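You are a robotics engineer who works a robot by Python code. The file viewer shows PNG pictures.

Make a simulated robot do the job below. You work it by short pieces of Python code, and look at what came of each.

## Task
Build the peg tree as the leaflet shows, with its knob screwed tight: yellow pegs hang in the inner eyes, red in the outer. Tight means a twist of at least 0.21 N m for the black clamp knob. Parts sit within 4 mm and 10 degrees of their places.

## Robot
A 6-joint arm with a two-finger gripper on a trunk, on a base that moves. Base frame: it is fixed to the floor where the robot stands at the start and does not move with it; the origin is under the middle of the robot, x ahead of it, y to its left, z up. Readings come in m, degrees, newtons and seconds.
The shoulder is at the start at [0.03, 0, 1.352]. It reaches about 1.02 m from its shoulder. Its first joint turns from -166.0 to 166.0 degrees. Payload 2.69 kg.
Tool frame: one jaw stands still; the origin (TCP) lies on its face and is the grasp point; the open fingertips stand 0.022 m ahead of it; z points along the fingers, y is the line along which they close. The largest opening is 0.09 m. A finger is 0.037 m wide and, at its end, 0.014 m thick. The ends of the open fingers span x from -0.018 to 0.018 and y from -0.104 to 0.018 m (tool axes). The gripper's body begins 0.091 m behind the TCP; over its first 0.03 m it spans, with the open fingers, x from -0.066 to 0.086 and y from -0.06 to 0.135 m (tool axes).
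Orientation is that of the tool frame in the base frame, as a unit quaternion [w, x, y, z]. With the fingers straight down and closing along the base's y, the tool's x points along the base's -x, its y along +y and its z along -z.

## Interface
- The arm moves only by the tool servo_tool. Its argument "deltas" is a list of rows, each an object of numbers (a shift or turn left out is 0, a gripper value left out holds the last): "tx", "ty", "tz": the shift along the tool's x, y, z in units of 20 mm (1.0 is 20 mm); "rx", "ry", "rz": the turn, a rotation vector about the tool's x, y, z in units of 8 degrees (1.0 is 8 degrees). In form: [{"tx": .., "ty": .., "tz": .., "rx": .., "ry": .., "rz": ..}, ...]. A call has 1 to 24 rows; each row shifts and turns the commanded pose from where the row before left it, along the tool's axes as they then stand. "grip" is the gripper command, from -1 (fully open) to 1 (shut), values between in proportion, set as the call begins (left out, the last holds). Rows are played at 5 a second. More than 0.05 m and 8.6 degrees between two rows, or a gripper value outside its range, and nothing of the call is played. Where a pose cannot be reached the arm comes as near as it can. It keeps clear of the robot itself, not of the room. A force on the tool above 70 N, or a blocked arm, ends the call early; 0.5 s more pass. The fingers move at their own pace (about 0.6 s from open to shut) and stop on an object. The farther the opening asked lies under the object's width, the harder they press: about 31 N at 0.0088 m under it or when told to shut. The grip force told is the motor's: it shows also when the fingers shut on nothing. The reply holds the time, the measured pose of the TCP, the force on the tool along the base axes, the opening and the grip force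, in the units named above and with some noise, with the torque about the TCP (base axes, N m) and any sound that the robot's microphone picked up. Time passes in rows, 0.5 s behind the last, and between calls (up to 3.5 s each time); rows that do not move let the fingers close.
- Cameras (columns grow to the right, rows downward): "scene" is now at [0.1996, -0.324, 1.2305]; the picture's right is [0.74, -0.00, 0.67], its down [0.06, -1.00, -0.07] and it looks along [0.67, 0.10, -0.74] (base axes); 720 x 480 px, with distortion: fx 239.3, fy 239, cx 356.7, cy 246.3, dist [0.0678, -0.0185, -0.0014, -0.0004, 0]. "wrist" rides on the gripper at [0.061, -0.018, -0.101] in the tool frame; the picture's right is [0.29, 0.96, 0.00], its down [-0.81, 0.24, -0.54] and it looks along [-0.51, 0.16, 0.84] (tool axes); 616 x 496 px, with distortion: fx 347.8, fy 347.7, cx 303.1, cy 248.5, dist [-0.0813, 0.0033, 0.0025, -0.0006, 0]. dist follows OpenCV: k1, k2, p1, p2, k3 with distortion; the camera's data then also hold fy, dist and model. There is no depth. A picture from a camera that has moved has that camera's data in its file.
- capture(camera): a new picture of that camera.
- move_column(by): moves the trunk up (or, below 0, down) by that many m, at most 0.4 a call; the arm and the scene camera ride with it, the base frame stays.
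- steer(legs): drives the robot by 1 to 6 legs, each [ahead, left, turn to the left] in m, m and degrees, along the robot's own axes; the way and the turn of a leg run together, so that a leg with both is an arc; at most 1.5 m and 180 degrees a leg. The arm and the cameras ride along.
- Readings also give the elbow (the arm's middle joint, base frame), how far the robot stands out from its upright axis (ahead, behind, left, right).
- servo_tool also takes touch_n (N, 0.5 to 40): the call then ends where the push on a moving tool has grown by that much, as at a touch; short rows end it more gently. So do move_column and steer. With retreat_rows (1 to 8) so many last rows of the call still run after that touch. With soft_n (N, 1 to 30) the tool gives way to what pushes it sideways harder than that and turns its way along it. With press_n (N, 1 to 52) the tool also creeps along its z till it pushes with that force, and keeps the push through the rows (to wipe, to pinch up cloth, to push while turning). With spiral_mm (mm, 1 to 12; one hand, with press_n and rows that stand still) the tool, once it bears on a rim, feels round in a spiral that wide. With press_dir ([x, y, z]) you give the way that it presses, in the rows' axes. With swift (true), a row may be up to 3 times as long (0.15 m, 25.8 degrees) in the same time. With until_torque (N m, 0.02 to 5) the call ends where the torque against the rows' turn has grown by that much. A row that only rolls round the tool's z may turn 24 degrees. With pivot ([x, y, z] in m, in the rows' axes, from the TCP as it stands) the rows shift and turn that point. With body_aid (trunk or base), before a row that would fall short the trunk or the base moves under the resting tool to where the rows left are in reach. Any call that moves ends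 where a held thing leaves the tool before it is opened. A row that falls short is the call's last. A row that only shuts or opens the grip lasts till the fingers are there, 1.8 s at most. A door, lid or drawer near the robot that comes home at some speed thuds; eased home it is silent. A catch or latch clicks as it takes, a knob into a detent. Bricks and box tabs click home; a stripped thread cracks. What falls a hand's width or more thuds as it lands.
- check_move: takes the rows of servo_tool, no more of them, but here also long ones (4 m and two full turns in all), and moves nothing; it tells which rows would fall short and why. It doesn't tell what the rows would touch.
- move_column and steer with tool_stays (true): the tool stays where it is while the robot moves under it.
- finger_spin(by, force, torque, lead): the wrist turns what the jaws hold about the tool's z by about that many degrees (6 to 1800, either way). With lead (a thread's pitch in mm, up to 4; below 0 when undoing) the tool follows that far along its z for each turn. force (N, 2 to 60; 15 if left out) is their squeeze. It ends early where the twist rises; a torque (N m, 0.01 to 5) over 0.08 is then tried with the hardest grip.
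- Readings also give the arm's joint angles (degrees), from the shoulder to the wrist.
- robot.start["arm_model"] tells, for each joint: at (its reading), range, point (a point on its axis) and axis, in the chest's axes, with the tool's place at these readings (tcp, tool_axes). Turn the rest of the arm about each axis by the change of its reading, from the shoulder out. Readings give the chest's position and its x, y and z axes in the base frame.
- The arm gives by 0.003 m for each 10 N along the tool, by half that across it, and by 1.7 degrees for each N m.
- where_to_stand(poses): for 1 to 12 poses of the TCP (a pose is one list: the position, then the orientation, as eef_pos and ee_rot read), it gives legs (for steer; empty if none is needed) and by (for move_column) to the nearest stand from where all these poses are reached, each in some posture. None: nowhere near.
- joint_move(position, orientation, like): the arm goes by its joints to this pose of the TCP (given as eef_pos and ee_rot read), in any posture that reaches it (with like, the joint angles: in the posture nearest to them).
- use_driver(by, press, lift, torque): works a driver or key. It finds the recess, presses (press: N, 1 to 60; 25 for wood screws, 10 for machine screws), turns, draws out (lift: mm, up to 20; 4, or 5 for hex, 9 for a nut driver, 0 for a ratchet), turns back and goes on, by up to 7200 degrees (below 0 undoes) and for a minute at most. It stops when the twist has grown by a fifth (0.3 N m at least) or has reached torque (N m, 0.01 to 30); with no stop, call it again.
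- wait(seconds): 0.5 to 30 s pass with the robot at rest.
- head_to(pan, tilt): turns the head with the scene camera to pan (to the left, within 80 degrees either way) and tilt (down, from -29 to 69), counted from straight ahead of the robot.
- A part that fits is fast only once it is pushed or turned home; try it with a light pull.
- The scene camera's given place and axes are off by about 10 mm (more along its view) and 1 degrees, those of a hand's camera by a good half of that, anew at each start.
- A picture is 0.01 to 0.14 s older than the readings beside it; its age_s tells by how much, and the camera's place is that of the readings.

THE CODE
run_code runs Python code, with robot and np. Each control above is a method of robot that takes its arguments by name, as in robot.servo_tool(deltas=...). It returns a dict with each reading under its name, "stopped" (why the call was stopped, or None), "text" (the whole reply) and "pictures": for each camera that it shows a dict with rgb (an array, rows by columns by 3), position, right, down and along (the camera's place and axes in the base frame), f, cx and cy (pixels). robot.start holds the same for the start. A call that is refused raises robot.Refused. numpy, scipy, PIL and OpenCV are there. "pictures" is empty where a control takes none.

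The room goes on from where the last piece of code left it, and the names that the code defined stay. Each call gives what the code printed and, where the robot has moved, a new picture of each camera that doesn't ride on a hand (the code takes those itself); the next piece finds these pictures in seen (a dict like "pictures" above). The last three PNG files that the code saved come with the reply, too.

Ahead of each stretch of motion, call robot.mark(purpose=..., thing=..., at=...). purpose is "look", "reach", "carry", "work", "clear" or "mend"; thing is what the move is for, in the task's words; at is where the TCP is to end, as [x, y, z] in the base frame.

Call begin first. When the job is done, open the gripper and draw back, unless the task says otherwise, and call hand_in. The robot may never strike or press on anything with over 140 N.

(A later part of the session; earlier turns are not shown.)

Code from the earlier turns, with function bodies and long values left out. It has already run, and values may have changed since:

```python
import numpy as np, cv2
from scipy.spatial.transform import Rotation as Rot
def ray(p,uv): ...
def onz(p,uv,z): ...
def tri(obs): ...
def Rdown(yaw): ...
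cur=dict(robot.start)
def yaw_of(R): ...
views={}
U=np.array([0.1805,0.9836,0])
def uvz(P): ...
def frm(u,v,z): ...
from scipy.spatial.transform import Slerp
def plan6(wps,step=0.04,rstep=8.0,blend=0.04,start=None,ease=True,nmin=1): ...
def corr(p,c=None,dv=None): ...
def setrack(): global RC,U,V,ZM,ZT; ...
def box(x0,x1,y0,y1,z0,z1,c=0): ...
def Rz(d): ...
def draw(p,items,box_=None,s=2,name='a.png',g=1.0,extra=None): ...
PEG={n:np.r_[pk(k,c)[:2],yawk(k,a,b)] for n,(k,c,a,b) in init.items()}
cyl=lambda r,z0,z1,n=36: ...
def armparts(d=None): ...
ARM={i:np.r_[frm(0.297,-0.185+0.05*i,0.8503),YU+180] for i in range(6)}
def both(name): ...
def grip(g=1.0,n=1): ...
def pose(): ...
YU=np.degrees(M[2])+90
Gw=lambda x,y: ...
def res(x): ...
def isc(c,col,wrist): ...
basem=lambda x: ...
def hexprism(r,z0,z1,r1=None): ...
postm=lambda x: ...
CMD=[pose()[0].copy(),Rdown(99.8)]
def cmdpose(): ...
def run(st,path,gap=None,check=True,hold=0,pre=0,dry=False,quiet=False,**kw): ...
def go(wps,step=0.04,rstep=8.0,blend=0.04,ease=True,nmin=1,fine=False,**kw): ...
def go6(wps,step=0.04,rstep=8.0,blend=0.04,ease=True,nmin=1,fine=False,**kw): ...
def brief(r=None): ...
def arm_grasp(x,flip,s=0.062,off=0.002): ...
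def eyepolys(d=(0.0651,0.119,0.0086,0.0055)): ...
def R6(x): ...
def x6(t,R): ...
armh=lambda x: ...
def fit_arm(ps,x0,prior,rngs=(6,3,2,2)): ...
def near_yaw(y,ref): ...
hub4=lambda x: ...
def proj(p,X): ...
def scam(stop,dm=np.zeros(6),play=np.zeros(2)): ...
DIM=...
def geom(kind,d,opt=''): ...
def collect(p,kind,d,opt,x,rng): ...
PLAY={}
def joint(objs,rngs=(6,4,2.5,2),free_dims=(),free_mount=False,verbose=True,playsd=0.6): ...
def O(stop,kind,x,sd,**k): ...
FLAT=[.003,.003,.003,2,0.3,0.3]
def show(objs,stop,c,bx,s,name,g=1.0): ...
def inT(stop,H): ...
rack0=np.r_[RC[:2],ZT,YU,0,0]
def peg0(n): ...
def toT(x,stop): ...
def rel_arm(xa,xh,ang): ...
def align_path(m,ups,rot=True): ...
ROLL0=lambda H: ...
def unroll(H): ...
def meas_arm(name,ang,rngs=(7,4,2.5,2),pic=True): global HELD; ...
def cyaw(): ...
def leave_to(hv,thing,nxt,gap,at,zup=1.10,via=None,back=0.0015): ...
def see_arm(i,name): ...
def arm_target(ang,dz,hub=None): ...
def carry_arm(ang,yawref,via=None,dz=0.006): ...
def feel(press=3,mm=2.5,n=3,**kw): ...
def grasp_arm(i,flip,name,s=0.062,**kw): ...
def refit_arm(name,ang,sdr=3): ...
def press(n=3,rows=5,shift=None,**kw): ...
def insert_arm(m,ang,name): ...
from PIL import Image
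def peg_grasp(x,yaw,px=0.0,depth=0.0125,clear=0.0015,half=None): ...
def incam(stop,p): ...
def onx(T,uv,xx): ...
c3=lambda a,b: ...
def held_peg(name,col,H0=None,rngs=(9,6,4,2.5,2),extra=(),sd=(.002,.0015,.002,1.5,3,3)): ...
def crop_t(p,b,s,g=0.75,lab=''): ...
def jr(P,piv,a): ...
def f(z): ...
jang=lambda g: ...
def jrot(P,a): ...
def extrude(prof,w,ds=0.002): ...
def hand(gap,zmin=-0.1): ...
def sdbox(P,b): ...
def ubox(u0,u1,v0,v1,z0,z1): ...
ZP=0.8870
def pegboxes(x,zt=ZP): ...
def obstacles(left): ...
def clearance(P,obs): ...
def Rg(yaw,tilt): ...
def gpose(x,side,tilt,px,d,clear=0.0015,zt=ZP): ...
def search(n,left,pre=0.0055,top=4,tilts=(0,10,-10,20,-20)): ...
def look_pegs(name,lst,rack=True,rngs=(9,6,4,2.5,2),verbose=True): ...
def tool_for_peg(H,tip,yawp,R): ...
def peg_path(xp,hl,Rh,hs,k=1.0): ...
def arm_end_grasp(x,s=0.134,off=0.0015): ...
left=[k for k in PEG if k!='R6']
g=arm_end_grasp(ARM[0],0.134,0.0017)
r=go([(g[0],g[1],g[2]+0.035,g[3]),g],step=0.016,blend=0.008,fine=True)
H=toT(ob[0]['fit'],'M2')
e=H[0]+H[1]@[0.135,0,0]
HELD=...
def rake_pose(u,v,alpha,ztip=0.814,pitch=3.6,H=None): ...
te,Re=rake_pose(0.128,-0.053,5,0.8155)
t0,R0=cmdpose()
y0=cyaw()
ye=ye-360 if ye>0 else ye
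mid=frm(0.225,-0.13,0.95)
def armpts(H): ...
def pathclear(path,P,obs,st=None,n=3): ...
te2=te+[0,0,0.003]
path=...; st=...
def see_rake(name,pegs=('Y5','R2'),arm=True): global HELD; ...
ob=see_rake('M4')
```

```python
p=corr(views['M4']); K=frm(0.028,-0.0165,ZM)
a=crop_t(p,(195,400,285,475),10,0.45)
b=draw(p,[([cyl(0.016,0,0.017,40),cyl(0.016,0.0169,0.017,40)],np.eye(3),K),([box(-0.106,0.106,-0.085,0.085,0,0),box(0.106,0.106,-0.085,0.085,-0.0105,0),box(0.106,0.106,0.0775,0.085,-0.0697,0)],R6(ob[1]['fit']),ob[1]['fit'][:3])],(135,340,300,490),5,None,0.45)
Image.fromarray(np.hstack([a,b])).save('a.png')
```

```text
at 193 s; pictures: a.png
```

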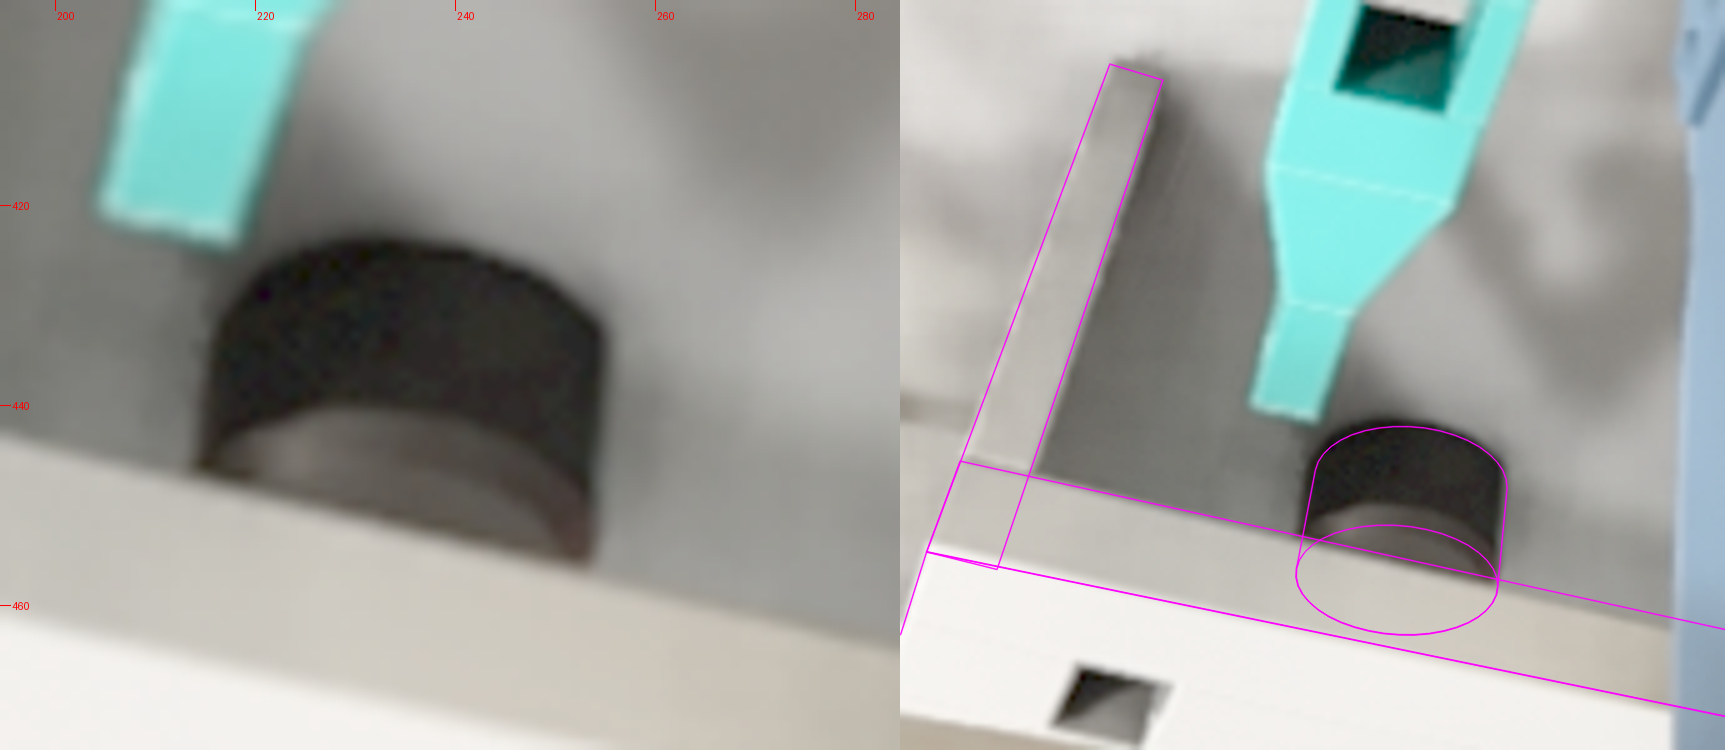

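```python
KN=np.array([0.030,-0.0168]); AL=6.0
def line(s,off=0.0,al=AL,K=None):
    K=KN if K is None else K; a=np.radians(al); return K+s*np.array([np.cos(a),-np.sin(a)])+off*np.array([np.sin(a),np.cos(a)])
pin=[rake_pose(*line(s,o),AL,z) for s,o,z in [(0.07,-0.028,0.8155),(0.0,-0.028,0.815),(-0.0205,-0.026,0.8145),(-0.0205,0,0.8145),(0.11,0,0.815)]]
for q in pin: print(uvz(q[0]))
st,path=plan6(pin,0.02,8,0.006,start=pose())
print(pathclear(path,hand(0.018,-0.06),obstacles(left),st),pathclear(path,armpts(HELD),obstacles(left),st))
for uu in (0.15,0.156,0.162):
    k=line((uu-KN[0])/np.cos(np.radians(AL))); res=[]
    for yw in range(-180,180,10):
        R=Rdown(yw); t=frm(*k,ZM+0.023)+R[:,1]*0.018
        c=clearance(hand(0.040)@R.T+t,obstacles(left)); res.append((round(min(c.values())*1000,1),yw))
    print(k,sorted(res)[::-1][:8])
```

```text
[ 0.2196 -0.0564  0.8659]
[ 0.1499 -0.0491  0.8654]
[ 0.1298 -0.0449  0.8649]
[ 0.1325 -0.0191  0.8649]
[ 0.2623 -0.0327  0.8654]
{'rail2': (4.5, 16), 'rail1': (3.5, 13), 'R2': (14.7, 6), 'plate': (0.8, 7), 'wallf': (0.8, 7), 'Y5': (14.9, 10)} {'plate': (8.2, 7), 'rail1': (6.4, 16), 'rail2': (10.2, 16), 'wallf': (15.0, 5)}
[ 0.15   -0.0294] [(np.float64(6.8), 110), (np.float64(5.7), -70), (np.float64(4.9), -100), (np.float64(4.9), -110), (np.float64(3.9), 100), (np.float64(3.8), -120), (np.float64(2.9), -90), (np.float64(2.7), -140)]
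[ 0.156 -0.03 ] [(np.float64(8.3), -80), (np.float64(7.0), 100), (np.float64(6.6), -110), (np.float64(6.3), -120), (np.float64(5.9), -70), (np.float64(5.5), -100), (np.float64(3.0), -10), (np.float64(2.8), -90)]
[ 0.162  -0.0307] [(np.float64(7.1), -90), (np.float64(6.1), -100), (np.float64(5.9), -110), (np.float64(5.8), 90), (np.float64(4.4), 60), (np.float64(4.2), -80), (np.float64(4.0), 70), (np.float64(1.7), 80)]
at 193 s; pictures: none, as the robot has not moved
```

```python
AL=4.0; L=lambda s,o:line(s,o,AL)
go6([rake_pose(*L(0.06,-0.028),AL,0.8155),rake_pose(*L(0.0,-0.028),AL,0.815)],step=0.02,blend=0.01,fine=True)
r=go6([rake_pose(*L(-0.0205,-0.026),AL,0.8145),rake_pose(*L(-0.0205,0),AL,0.8145)],step=0.006,blend=0.004,touch_n=3)
ob=see_rake('M5',('R2',))
show(ob,'M5','w',None,2,'w.png',0.7);
```

```text
t194.4 [ 0.6727 -0.4479  0.864 ] yaw -94.0 lean [0.16 4.06] F [0.7, 0.5, 0.2] T [0.02, 0.0, -0.04] gap 0.018 gf 30.8 J1,6,7 [26.7, 22.5, 58.3]
   vs target [ 2.  -0.4 -1.4] cam-cmd [ 0.8 -0.4  0.4] [0.13 0.26 0.03] eef-cmd [ 1.  -1.3 -0.3] rows 7
t196.9 [ 0.6959 -0.4711  0.8658] yaw -94.0 lean [0.2  3.93] F [0.3, 0.1, -0.9] T [-0.01, -0.01, 0.01] gap 0.018 gf 31.5 J1,6,7 [27.6, 26.7, 59.0]
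   vs target [-0.4 -0.3  0.9] cam-cmd [-0.4 -0.3  0.9] [-0.01  0.22  0.1 ] eef-cmd [1.  0.1 1.3] rows 9
   arm [-0.0034 -0.0144  0.8526] [84.1 -3.4  0.2] [('w', 70, 0.23)]
   rack [-0.0018  0.0003  0.8776] [79.8  0.  -0.1] [('w', 230, 0.23)]
   R2 [ 0.1279 -0.1212  0.889 ] [ 2.3 -0.  -0.1] [('w', 84, 0.16), ('s', 60, 1.08)]
   held [-0.1356 -0.013   0.004 ] [1.99 0.58]
at 197 s; pictures: scene, w.png
```

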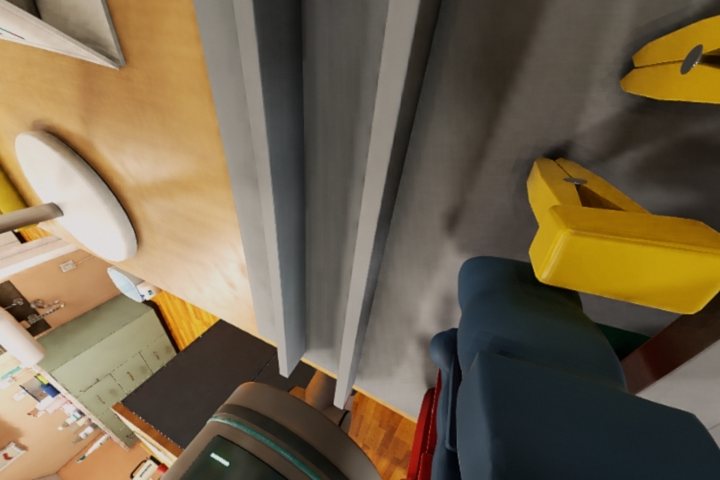

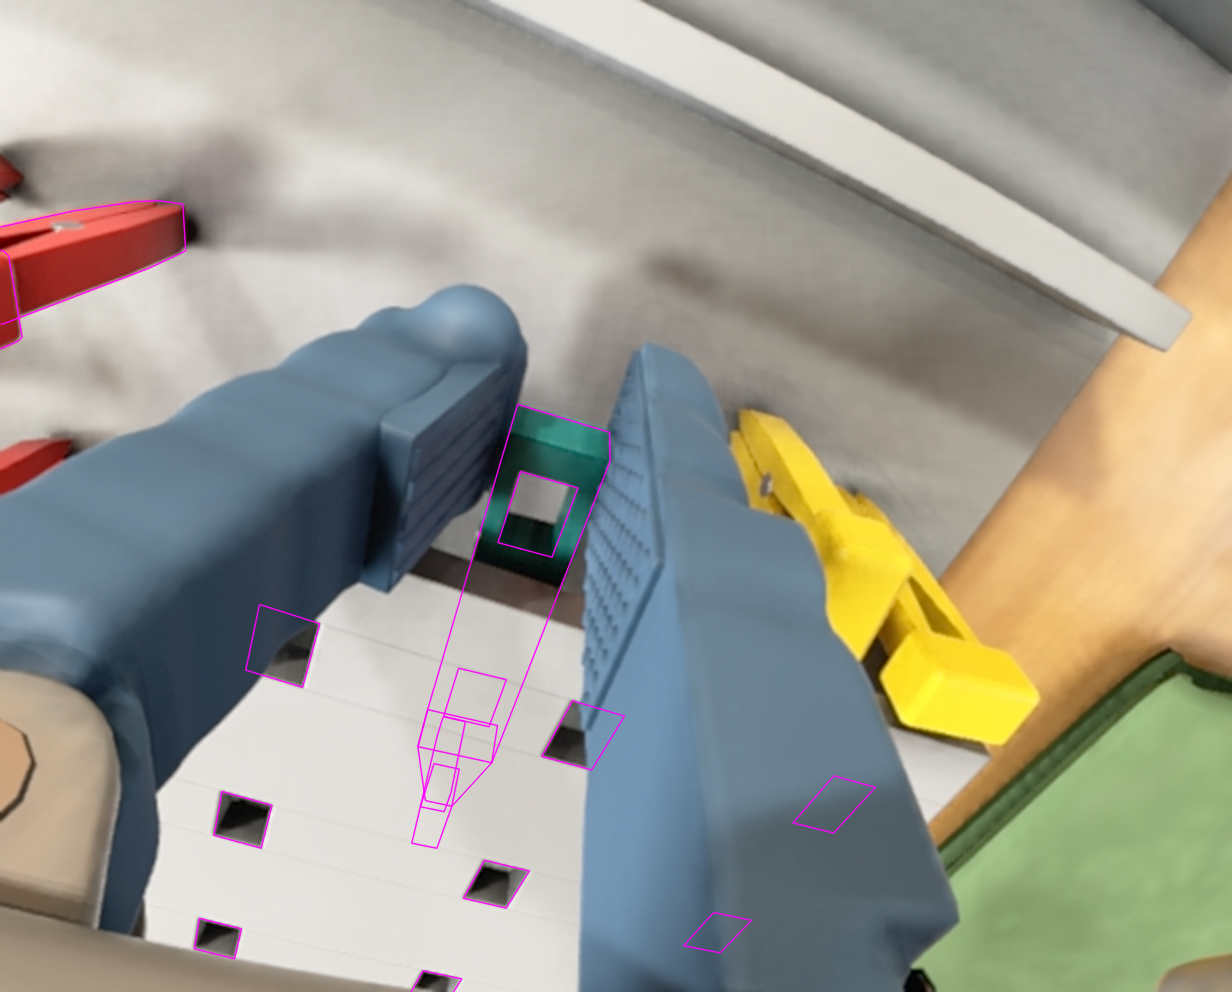

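```python
r=go6([rake_pose(*L(0.034,0.0007),AL,0.8145)],step=0.008,fine=True)
ob=see_rake('M6',())
Kp=frm(*L(0.050,0.0007),ZM)
draw(corr(views['M6']),[([cyl(0.016,0,0.0145,40)],np.eye(3),Kp),(armparts(DIM['arm'][:8]),R6(ob[0]['fit']),ob[0]['fit'][:3])],(130,260,330,460),5,'w.png',0.6);
```

```text
t199.1 [ 0.7043 -0.4175  0.8641] yaw -93.9 lean [0.7  4.35] F [-0.6, 0.1, -0.6] T [0.01, 0.01, 0.01] gap 0.018 gf 30.5 J1,6,7 [22.3, 23.9, 61.8]
   vs target [ 1.5 -1.1 -1.6] cam-cmd [ 1.2 -1.3 -0.9] [ 0.2  -0.27  0.23] eef-cmd [ 1.  -1.7 -1.7] rows 9
   arm [ 0.0513 -0.0155  0.8503] [84.1 -3.9 -0.2] [('w', 269, 0.43)]
   rack [-0.0017  0.0008  0.8777] [79.8  0.  -0.1] [('w', 141, 0.23)]
   held [-0.1351 -0.0132  0.0033] [2.01 0.52]
at 199 s; pictures: scene, w.png
```

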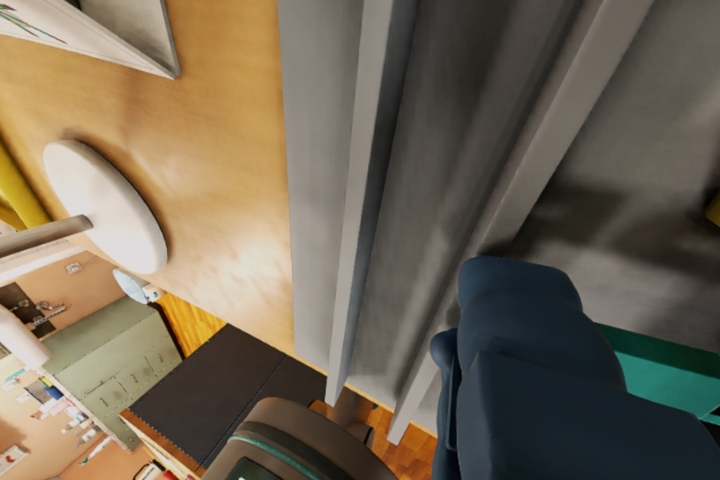

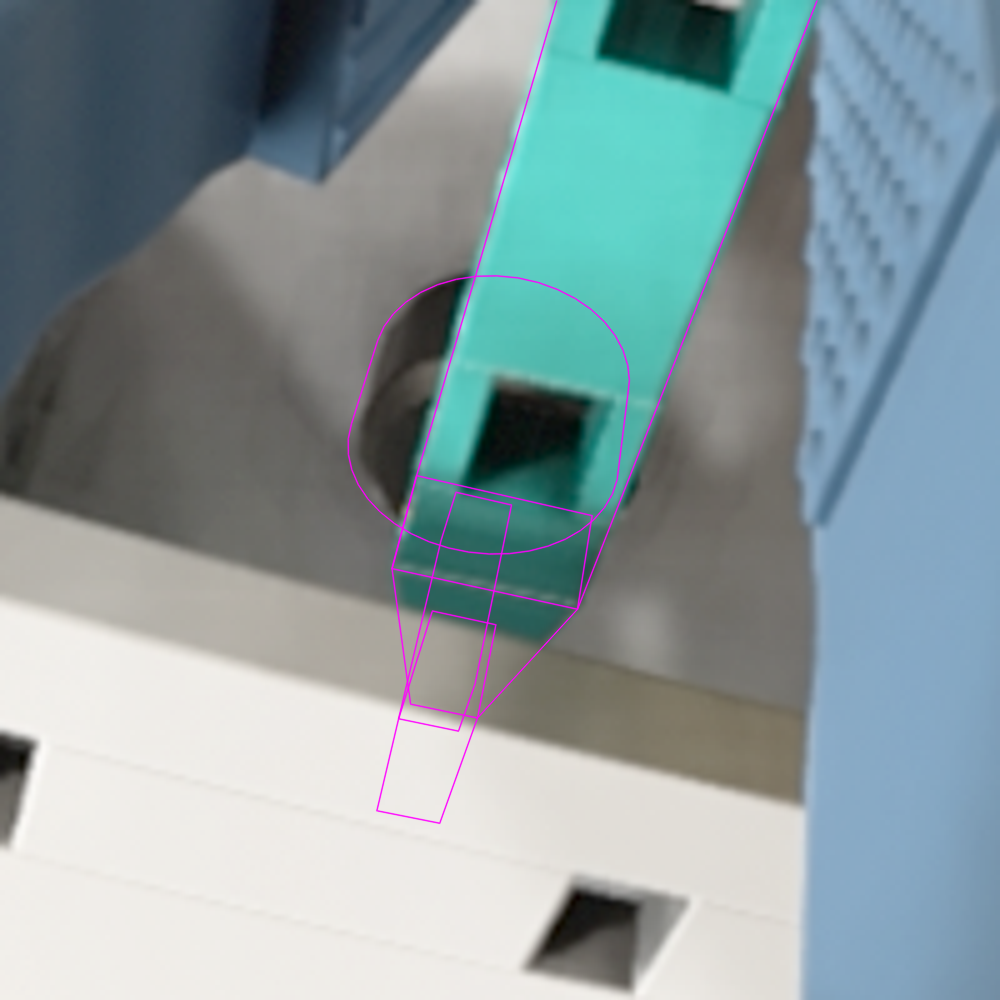

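```python
k1=uvz(ob[0]['fit'][:3]+R6(ob[0]['fit'])@[0.010,0,-0.038])[:2]; print(k1)
pts=[]; q=k1.copy()
for al in (5,6.5,8,8,8):
    q=q+0.0152*np.array([np.cos(np.radians(al)),-np.sin(np.radians(al))]); pts.append(rake_pose(*q,al,0.8158))
print(q,uvz(pts[-1][0]))
r=go6(pts,step=0.01,blend=0.004,fine=True)
ob=see_rake('M7',())
KNp=q+0.016*np.array([np.cos(np.radians(8)),-np.sin(np.radians(8))]); Kp=frm(*KNp,ZM); print(KNp)
draw(corr(views['M7']),[([cyl(0.016,0,0.0145,40)],np.eye(3),Kp),(armparts(DIM['arm'][:8]),R6(ob[0]['fit']),ob[0]['fit'][:3])],(130,260,330,460),5,'w.png',0.6);
```

```text
[ 0.0638 -0.0163]
[ 0.1392 -0.0257] [ 0.2617 -0.0344  0.8662]
t202.0 [ 0.6981 -0.34    0.8659] yaw -90.1 lean [0.27 4.09] F [-0.1, 0.0, 0.8] T [0.02, -0.01, -0.01] gap 0.018 gf 31.0 J1,6,7 [14.2, 20.3, 65.0]
   vs target [-2.3  0.4 -0.3] cam-cmd [-1.4 -0.6 -1. ] [-0.02 -0.09  0.02] eef-cmd [ 0.5 -0.6 -1. ] rows 10
   arm [ 0.1279 -0.0264  0.853 ] [87.9 -4.2 -0.1] [('w', 309, 0.31)]
   rack [ 0.0002 -0.0041  0.8773] [80.3  0.   0. ] [('w', 18, 0.46)]
   held [-0.1342 -0.0132  0.0032] [ 1.98 -0.07]
[ 0.155  -0.0279]
at 202 s; pictures: scene, w.png
```

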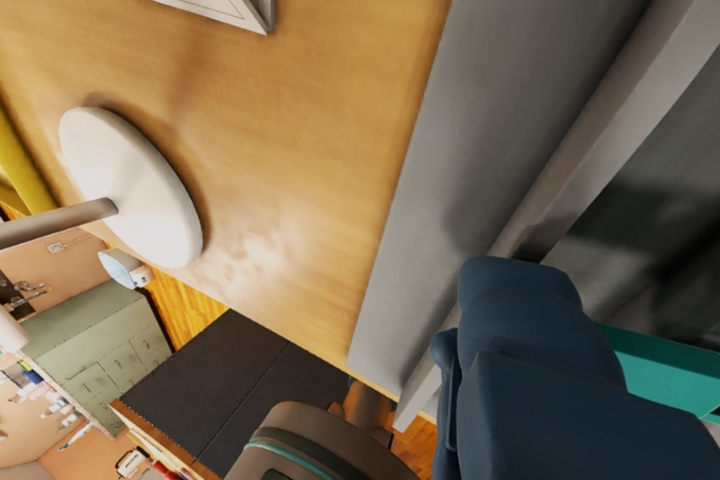

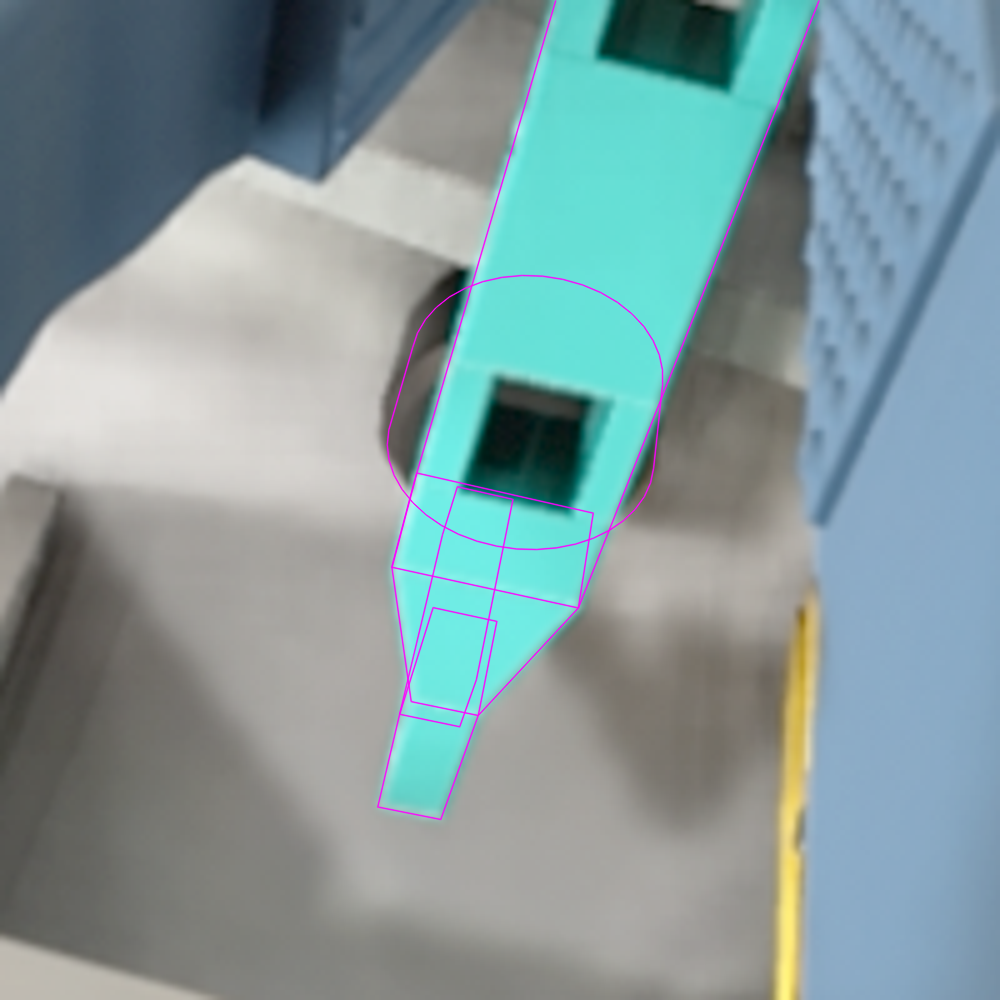

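```python
KNOB=frm(0.157,-0.029,ZM)
H=HELD
def lay_pose(u,v,ztop,alpha=0):
    Ra=Rz(YU+alpha); Rt=Ra@H[1].T; return frm(u,v,ztop)-Rt@H[0],Rt
tl,Rl=lay_pose(0.168,-0.062,0.8525,2); print(uvz(tl),yaw_of(Rl))
t0,R0=cmdpose()
robot.mark(purpose='carry',thing='teal arm (onto the rails, to take it nearer its hook)',at=[float(v) for v in tl])
wp=[(t0-U*0.004+[0,0,0.006],R0),(t0-U*0.002+[0,0,0.024],R0),(tl+[0,0,0.024],Rl),(tl+[0,0,0.004],Rl)]
st,path=plan6(wp,0.015,8,0.008,start=cmdpose())
obs=obstacles(left)+[('knob',ubox(0.141,0.173,-0.045,-0.013,0.8,0.826))]
print(pathclear(path,hand(0.018,-0.06),obs,st),pathclear(path,armpts(HELD),obs,st))
run(st,path)
r=go6([(tl-[0,0,0.002],Rl)],step=0.002,touch_n=1.5,ease=False)
ob=see_rake('M8',(),arm=False)
show(ob,'M8','w',None,1.5,'w.png',0.7);
```

```text
[ 0.3028 -0.0582  0.8556] -96.13287818003057
{'rail2': (7.7, 1)} {'rail1': (6.2, 8), 'rail2': (6.2, 8), 'knob': (0.4, 1), 'plate': (19.4, 2)}
t204.0 [ 0.6838 -0.2953  0.8614] yaw -96.2 lean [-0.    0.17] F [-0.3, 0.1, 0.5] T [0.0, 0.0, -0.04] gap 0.018 gf 30.9 J1,6,7 [7.4, 15.8, 88.2]
   vs target [-0.5  0.5  1.8] cam-cmd [-0.5  0.5  1.8] [ 0.25  0.03 -0.1 ] eef-cmd [0.1 1.  1.4] rows 8
t205.6 [ 0.6838 -0.2948  0.8547] yaw -96.2 lean [-0.12  0.04] F [0.3, 0.0, 0.5] T [-0.04, -0.01, 0.0] gap 0.018 gf 30.9 J1,6,7 [7.4, 15.3, 88.6]
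    ["stopped in row 4: the force on the tool changed by as much as was asked; the commanded pose now lies on the row's line, as far along as the tool got"]
   vs target [-0.4  1.   1.2] cam-cmd [-0.4  0.9  0. ] [ 0.11  0.15 -0.03] eef-cmd [1.1 1.2 0.2] rows 4
   arm [ 0.168  -0.0623  0.8511] [82.   0.1  0.2] [('w', 318, 0.31)]
   rack [0.     0.     0.8771] [79.9  0.   0. ] []
at 206 s; pictures: scene, w.png
```

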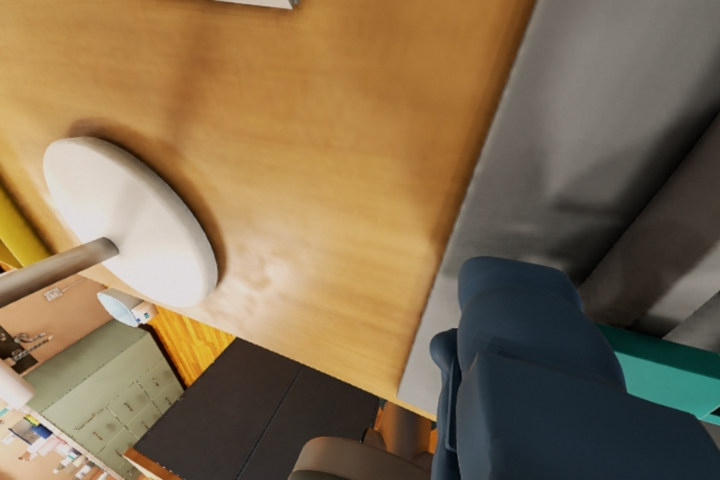

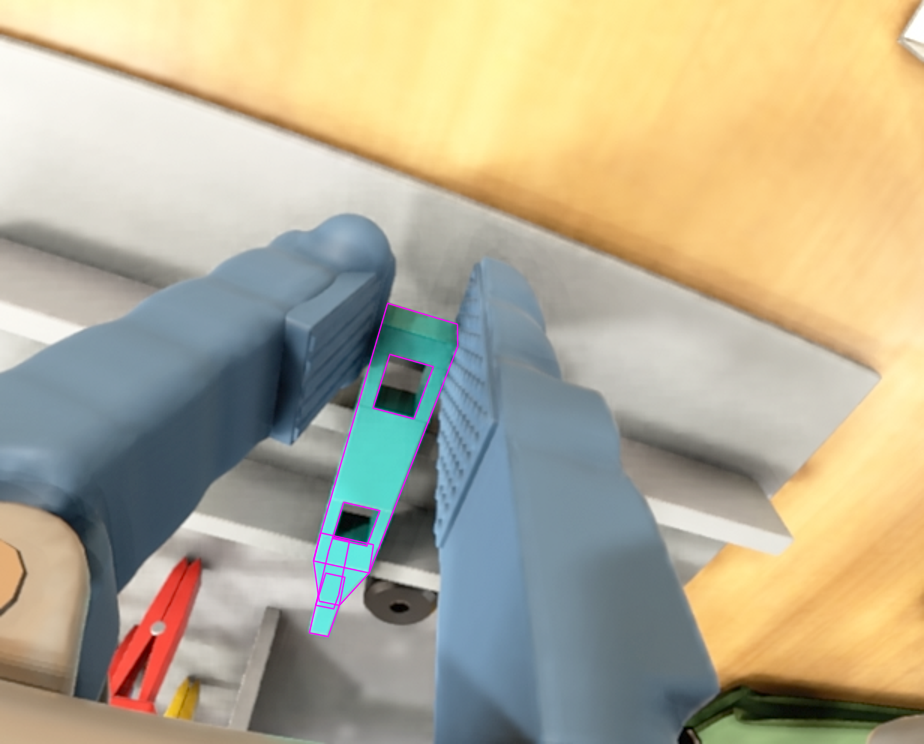

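```python
ARM[0]=ob[0]['fit'][:4].copy(); x=ARM[0]
g1=arm_grasp(x,False,0.062,0.0025); g0=arm_grasp(x,False,0.134,0.0025); g2=arm_grasp(x,False,0.062,0.001); zg=x[2]+0.0005
print(uvz(g2[:3]),g2[3])
robot.mark(purpose='reach',thing='teal arm',at=[float(g2[0]),float(g2[1]),float(zg)])
r=go([(g0[0],g0[1],0.858,g0[3]),(g0[0],g0[1],0.872,g0[3]),(g1[0],g1[1],0.872,g1[3]),(g2[0],g2[1],zg,g2[3])],gap=0.026,pre=1,step=0.016,blend=0.006,fine=True)
assert not r['stopped']
grip(1.0); assert 0.016<cur['finger_gap']<0.0205
both('M9'); ob=[O('M9','arm',inT('M9',(np.array([-0.062,-0.0088,0.0005]),np.diag([1,-1,-1.]))),[.003,.001,.002,1,1.0,0.1])]
joint(ob,rngs=(9,5,3,2)); PLAY['last']=PLAY['M9']; HELD=toT(ob[0]['fit'],'M9'); print(HELD)
show(ob,'M9','w',None,1.5,'b.png')
Image.fromarray(np.vstack([views['S0']['rgb'],views['S1']['rgb']])).resize((1080,1440)).save('a.png')
```

```text
[ 0.2304 -0.0541  0.8471] -98.01190876226242
t208.6 [ 0.6761 -0.3681  0.8518] yaw -97.9 lean [-0.09  0.15] F [-0.7, 0.2, 1.2] T [0.01, 0.04, 0.02] gap 0.0262 gf 0.0 J1,6,7 [16.2, 15.8, 81.3]
   vs target [ 0.6 -0.4  0.2] cam-cmd [0.3 0.3 0.2] [0.15 0.09 0.07] eef-cmd [ 2.1  0.  -0.1] rows 10
t209.2 [ 0.6771 -0.3677  0.8506] yaw -97.9 lean [-0.09  0.3 ] F [-0.1, 0.3, -0.4] T [0.01, 0.0, -0.03] gap 0.0185 gf 31.1 J1,6,7 [16.2, 16.0, 81.3]
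    ['mean force: [0.27, 0.03, 0.28]']
M9 arm  [ 0.6598 -0.4268  0.8514 82.0339  0.5415  0.1949] [('w', 397, 0.51), ('s', 261, 0.25)]
play {'M9': [-0.84, 0.17]}
(array([-0.0609, -0.009 , -0.0011]), array([[ 0.9999,  0.0008,  0.0144],
       [ 0.0008, -1.    ,  0.0012],
       [ 0.0144, -0.0012, -0.9999]]))
at 209 s; pictures: scene, b.png, a.png
```

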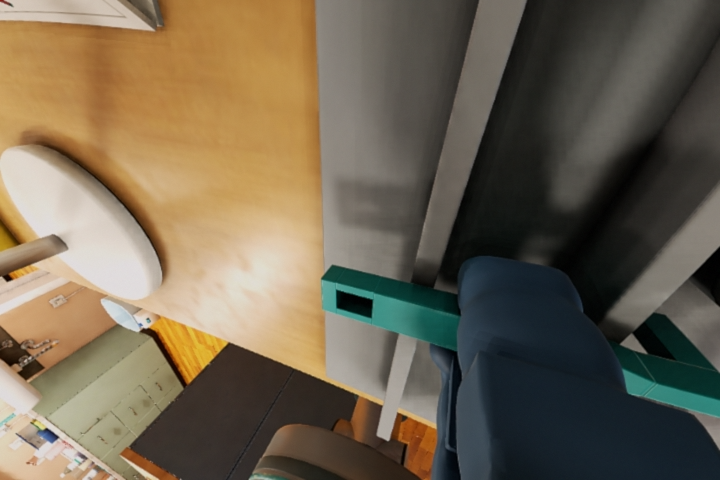

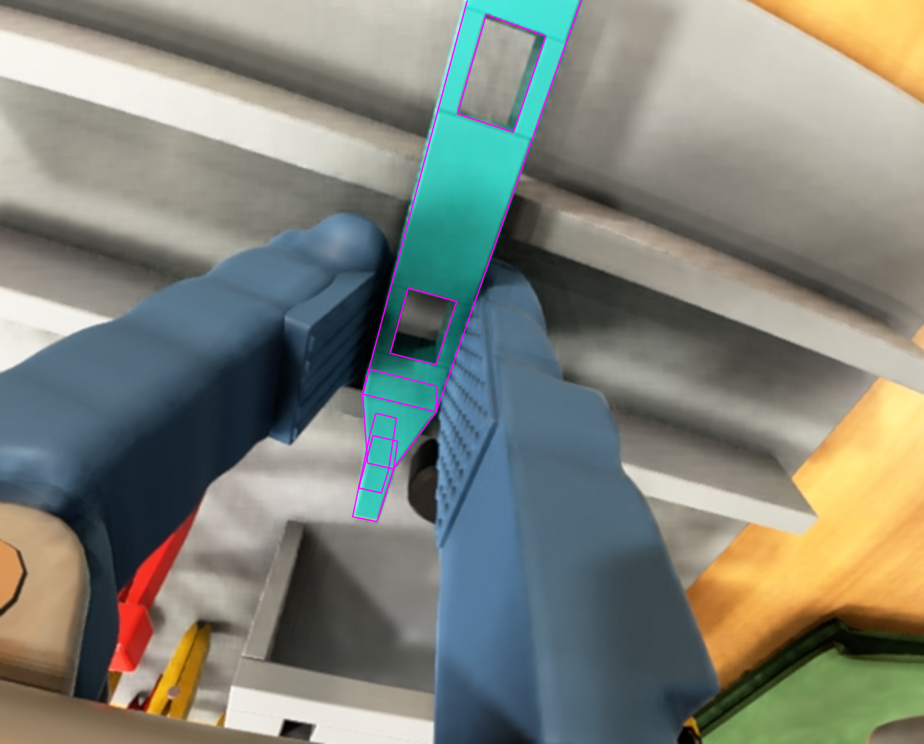

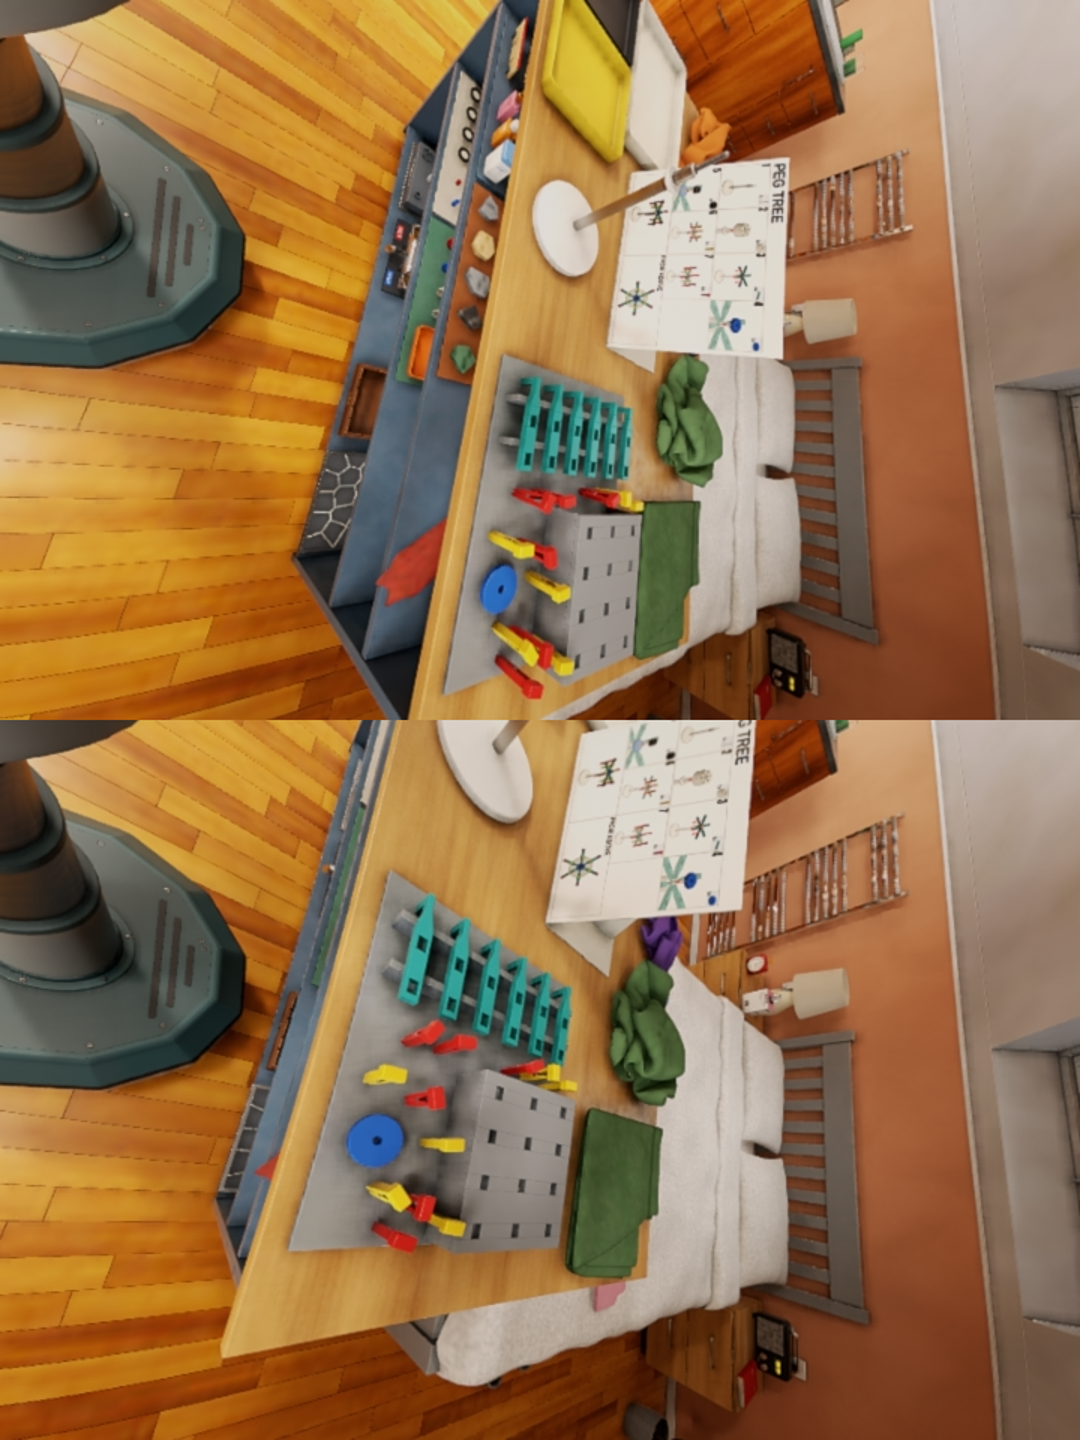

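```python
S0,S1=views['S0'],views['S1']
a=lambda x,y:(x/1.5,y/1.5); b=lambda x,y:(x/1.5,(y-720)/1.5)
print('top right',tri([(S0,a(783,358)),(S1,b(743,909))]))
print('bottom right',tri([(S0,a(608,346)),(S1,b(546,921))]),onz(S0,a(608,346),0.8035),onz(S0,a(631,172),0.8035))
p,d=ray(S0,a(790,157)); print([p+d*(xx-p[0])/d[0] for xx in (0.9,0.95,1.0)])
```

```text
top right (array([ 0.9511, -0.2423,  1.0518]), [[1.5, -0.3], [-1.7, 0.7]])
bottom right (array([ 0.7971, -0.2053,  0.7966]), [[0.8, -0.3], [-0.9, 0.5]]) [ 0.7836 -0.2087  0.8035] [0.8763 0.1919 0.8035]
[array([0.9   , 0.0827, 1.0838]), array([0.95  , 0.1117, 1.0734]), array([1.    , 0.1408, 1.0629])]
at 209 s; pictures: none, as the robot has not moved
```

```python
r=carry_arm(90,-90,via=[(0.68,-0.30,1.135,-95)])
m=meas_arm('N1',90,rngs=(9,6,4,2.5,2))
Image.fromarray(views['N1']['rgb']).resize((924,744)).save('w.png')
```

```text
t214.1 [0.6784 0.0793 1.0859] yaw -90.4 lean [-0.08  0.03] F [0.0, 0.1, -0.2] T [0.01, -0.04, -0.01] gap 0.0185 gf 30.7 J1,6,7 [-33.7, 49.2, 124.1]
   vs target [2.9 3.  2.6] cam-cmd [2.9 3.  2.6] [ 0.03  0.08 -0.17] eef-cmd [3.3 2.1 1.2] rows 19
   held [-0.0608 -0.009  -0.0011] [0.7  0.04] [('w', 363, 0.34), ('s', 285, 0.41)] hub [   0.6656    0.0015    1.0399 -150.195    -0.0124    0.0903] [('w', 24, 0.78), ('s', 104, 0.29)]
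   tip - slot (radial, side, up) mm [ 2.27 -3.21  9.16] roll,pitch,yaw [ 0.15  0.58 -0.38]
at 214 s; pictures: scene, a.png, w.png
```

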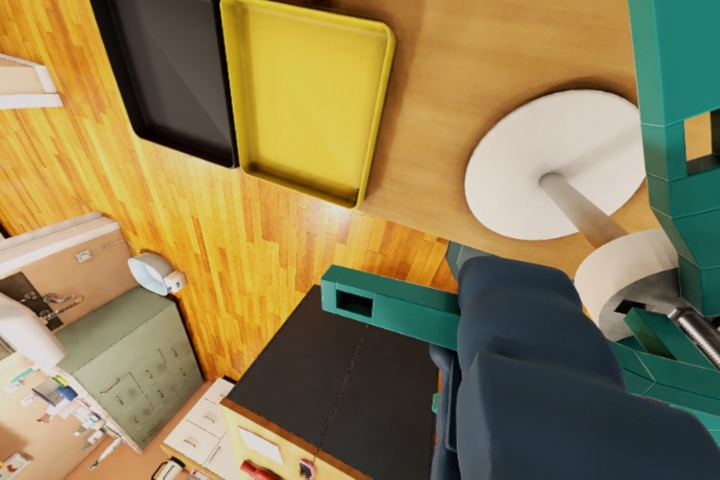

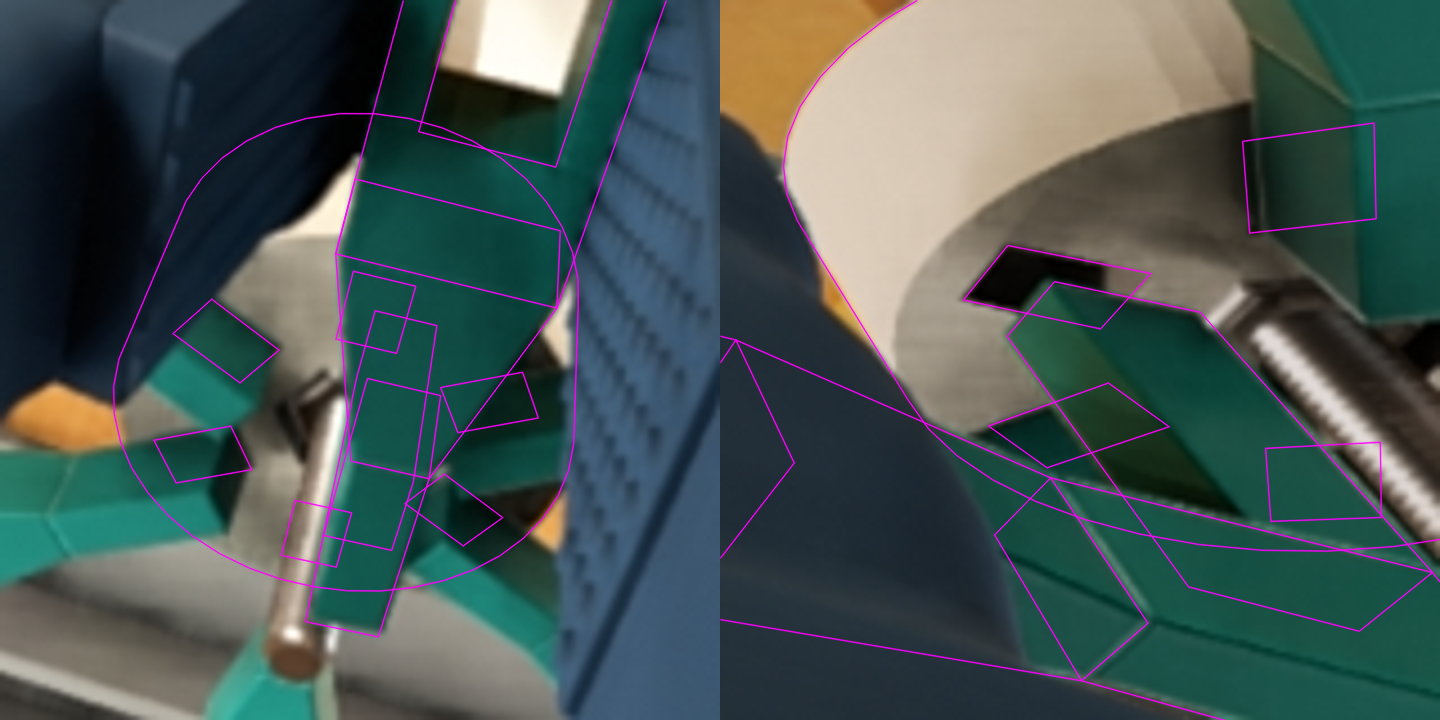

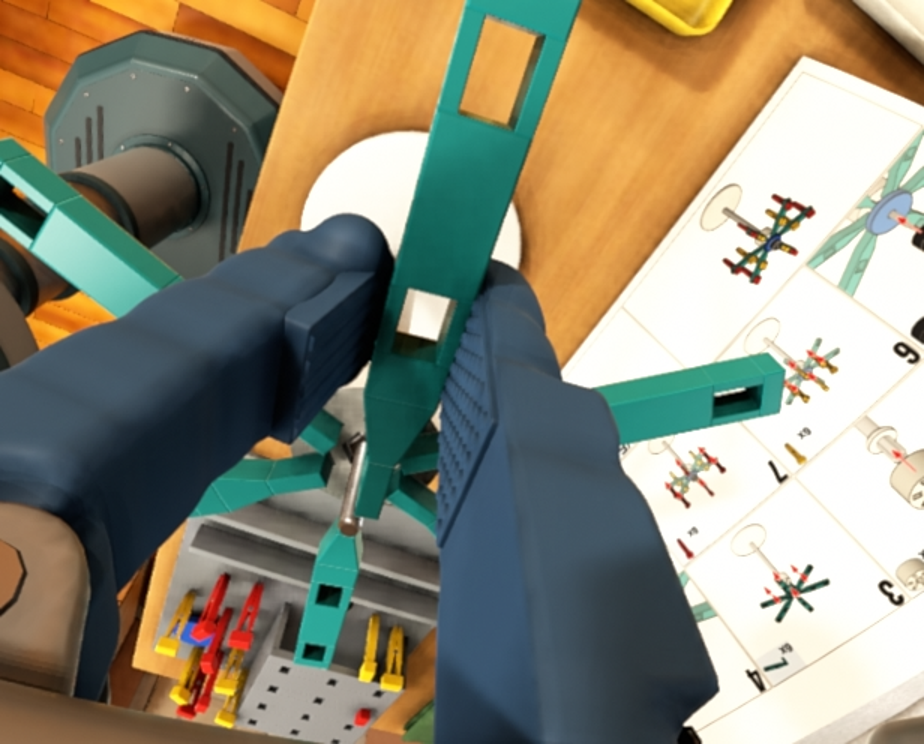

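```python
mm_=dict(m); mm_['rv']=m['rv']*[0.5,0.7,0.8]
run((pose()[0],CMD[1].copy()),align_path(mm_,[0.006,0.0035]))
HUBW=np.r_[m['xh'][:4]]
m=meas_arm('N2',90,rngs=(7,4,2.5,2))
```

```text
t214.8 [0.6731 0.0753 1.0788] yaw -89.9 lean [0.12 0.15] F [-0.3, -0.4, 1.9] T [-0.16, 0.06, 0.0] gap 0.0185 gf 30.4 J1,6,7 [-33.7, 47.2, 123.6]
   vs target [-1.8 -1.6 -1.9] cam-cmd [0.4 0.7 0. ] [-0.26 -0.06  0.05] eef-cmd [ 1.9 -0.4  0.4] rows 2
   held [-0.0608 -0.0089 -0.0011] [0.64 0.03] [('w', 382, 0.35), ('s', 273, 0.36)] hub [   0.6661    0.0012    1.0405 -152.4976   -0.0067    0.0805] [('w', 26, 0.51), ('s', 84, 0.21)]
   tip - slot (radial, side, up) mm [-1.6   2.6   1.13] roll,pitch,yaw [-0.07  0.42  2.47]
at 215 s; pictures: scene, a.png
```

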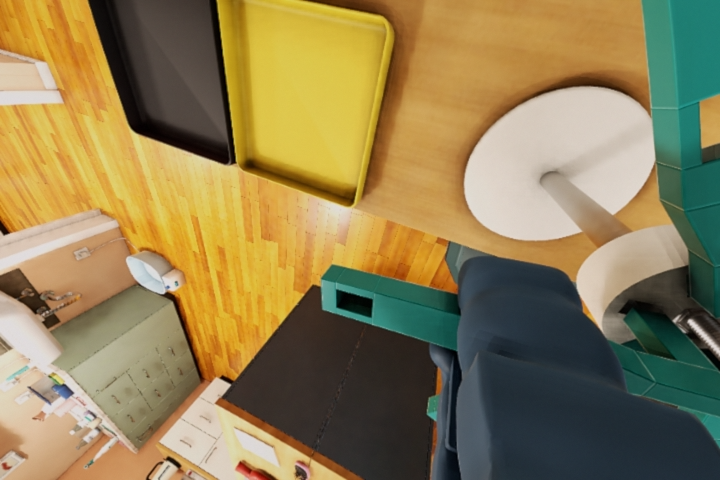

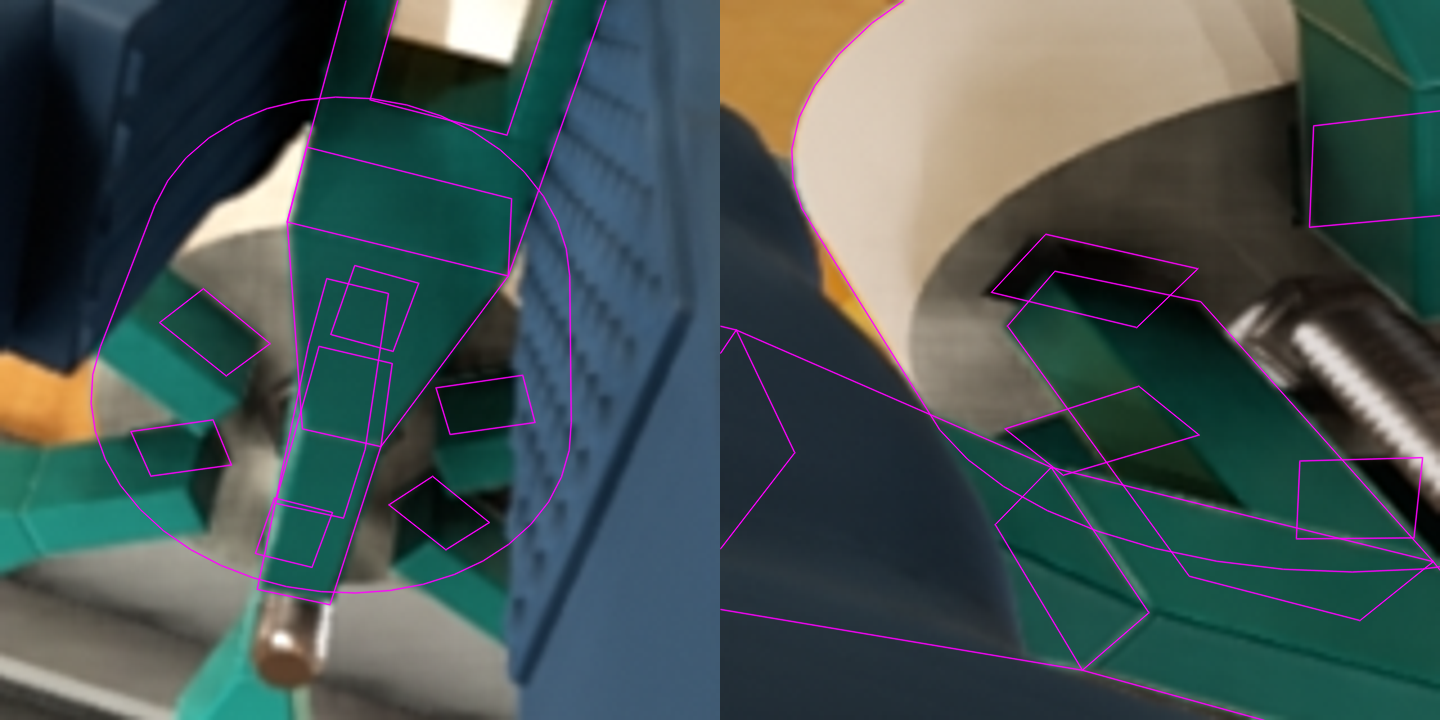

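```python
def arm_on_hub(ang,hub=None):
    hub=HUBW if hub is None else hub; a=hub[3]+60*np.round((ang-hub[3])/60)
    return np.r_[hub[:3]+Rz(a)@np.array([0.0144,0,0.0118]),a,0,0]
HUBW=np.array([0.6659,0.0012,1.0403,-150.3])
for nm in ('N1','N2'):
    ob=[O(nm,'arm',inT(nm,unroll(HELD)),[.001,.001,.001,1,1,0.06]),O(nm,'hub',np.r_[HUBW,0,0],[.003,.003,.003,0.3,0.2,0.2])]+[O(nm,'arm',arm_on_hub(a_),[.003,.003,.002,2,1,1]) for a_ in (270,30,150)]
    joint(ob,rngs=(7,4,2.5,2))
    for o in ob[2:]: print('   hook - hub',(Rz(o['fit'][3]).T@(o['fit'][:3]-ob[1]['fit'][:3])*1000).round(1))
    m=rel_arm(ob[0]['fit'],ob[1]['fit'],90)
show(ob,'N2','w',None,2,'w.png',0.7); show(ob,'N2','s',(540,0,720,420),3,'s.png',0.6);
```

```text
N1 arm  [ 0.6689  0.0187  1.0871 89.4171  0.5292  0.1128] [('w', 361, 0.35), ('s', 283, 0.39)]
N1 hub  [   0.6656    0.002     1.04   -150.3336    0.0087    0.0441] [('w', 28, 1.15), ('s', 102, 0.27)]
N1 arm  [  0.6661  -0.0151   1.0513 269.8754   1.5662  -0.3542] [('w', 209, 0.39)]
N1 arm  [ 0.6795  0.0096  1.053  29.5961  1.4773  0.1863] [('w', 178, 0.37), ('s', 137, 0.39)]
N1 arm  [  0.6534   0.0102   1.0521 149.4402   0.7563  -0.0215] [('w', 144, 0.26), ('s', 18, 1.34)]
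play {'N1': [-0.65, 0.12]}
   hook - hub [17.   0.5 11.3]
   hook - hub [15.9 -0.2 13. ]
   hook - hub [14.7 -0.9 12.1]
   tip - slot (radial, side, up) mm [ 1.98 -3.16  9.07] roll,pitch,yaw [ 0.14  0.5  -0.25]
N2 arm  [ 0.6643  0.0145  1.0797 89.9777  0.4985 -0.092 ] [('w', 382, 0.34), ('s', 271, 0.37)]
N2 hub  [   0.6653    0.0005    1.0391 -150.3598    0.0101    0.0535] [('w', 19, 1.55), ('s', 85, 0.25)]
N2 arm  [  0.666   -0.0146   1.0516 269.823    1.4711  -0.8882] [('w', 240, 0.42)]
N2 arm  [ 0.6795  0.0079  1.0514 29.9092  1.3419  1.8325] [('w', 204, 0.31), ('s', 23, 0.13)]
N2 arm  [  0.6532   0.0094   1.0516 149.7097   0.9781   0.0293] [('w', 147, 0.35), ('s', 27, 1.47)]
play {'N2': [-0.75, 0.14]}
   hook - hub [15.1  0.8 12.5]
   hook - hub [16.  -0.7 12.3]
   hook - hub [15.  -1.6 12.5]
   tip - slot (radial, side, up) mm [-0.76  1.14  2.59] roll,pitch,yaw [-0.06  0.46  0.34]
at 215 s; pictures: w.png, s.png
```

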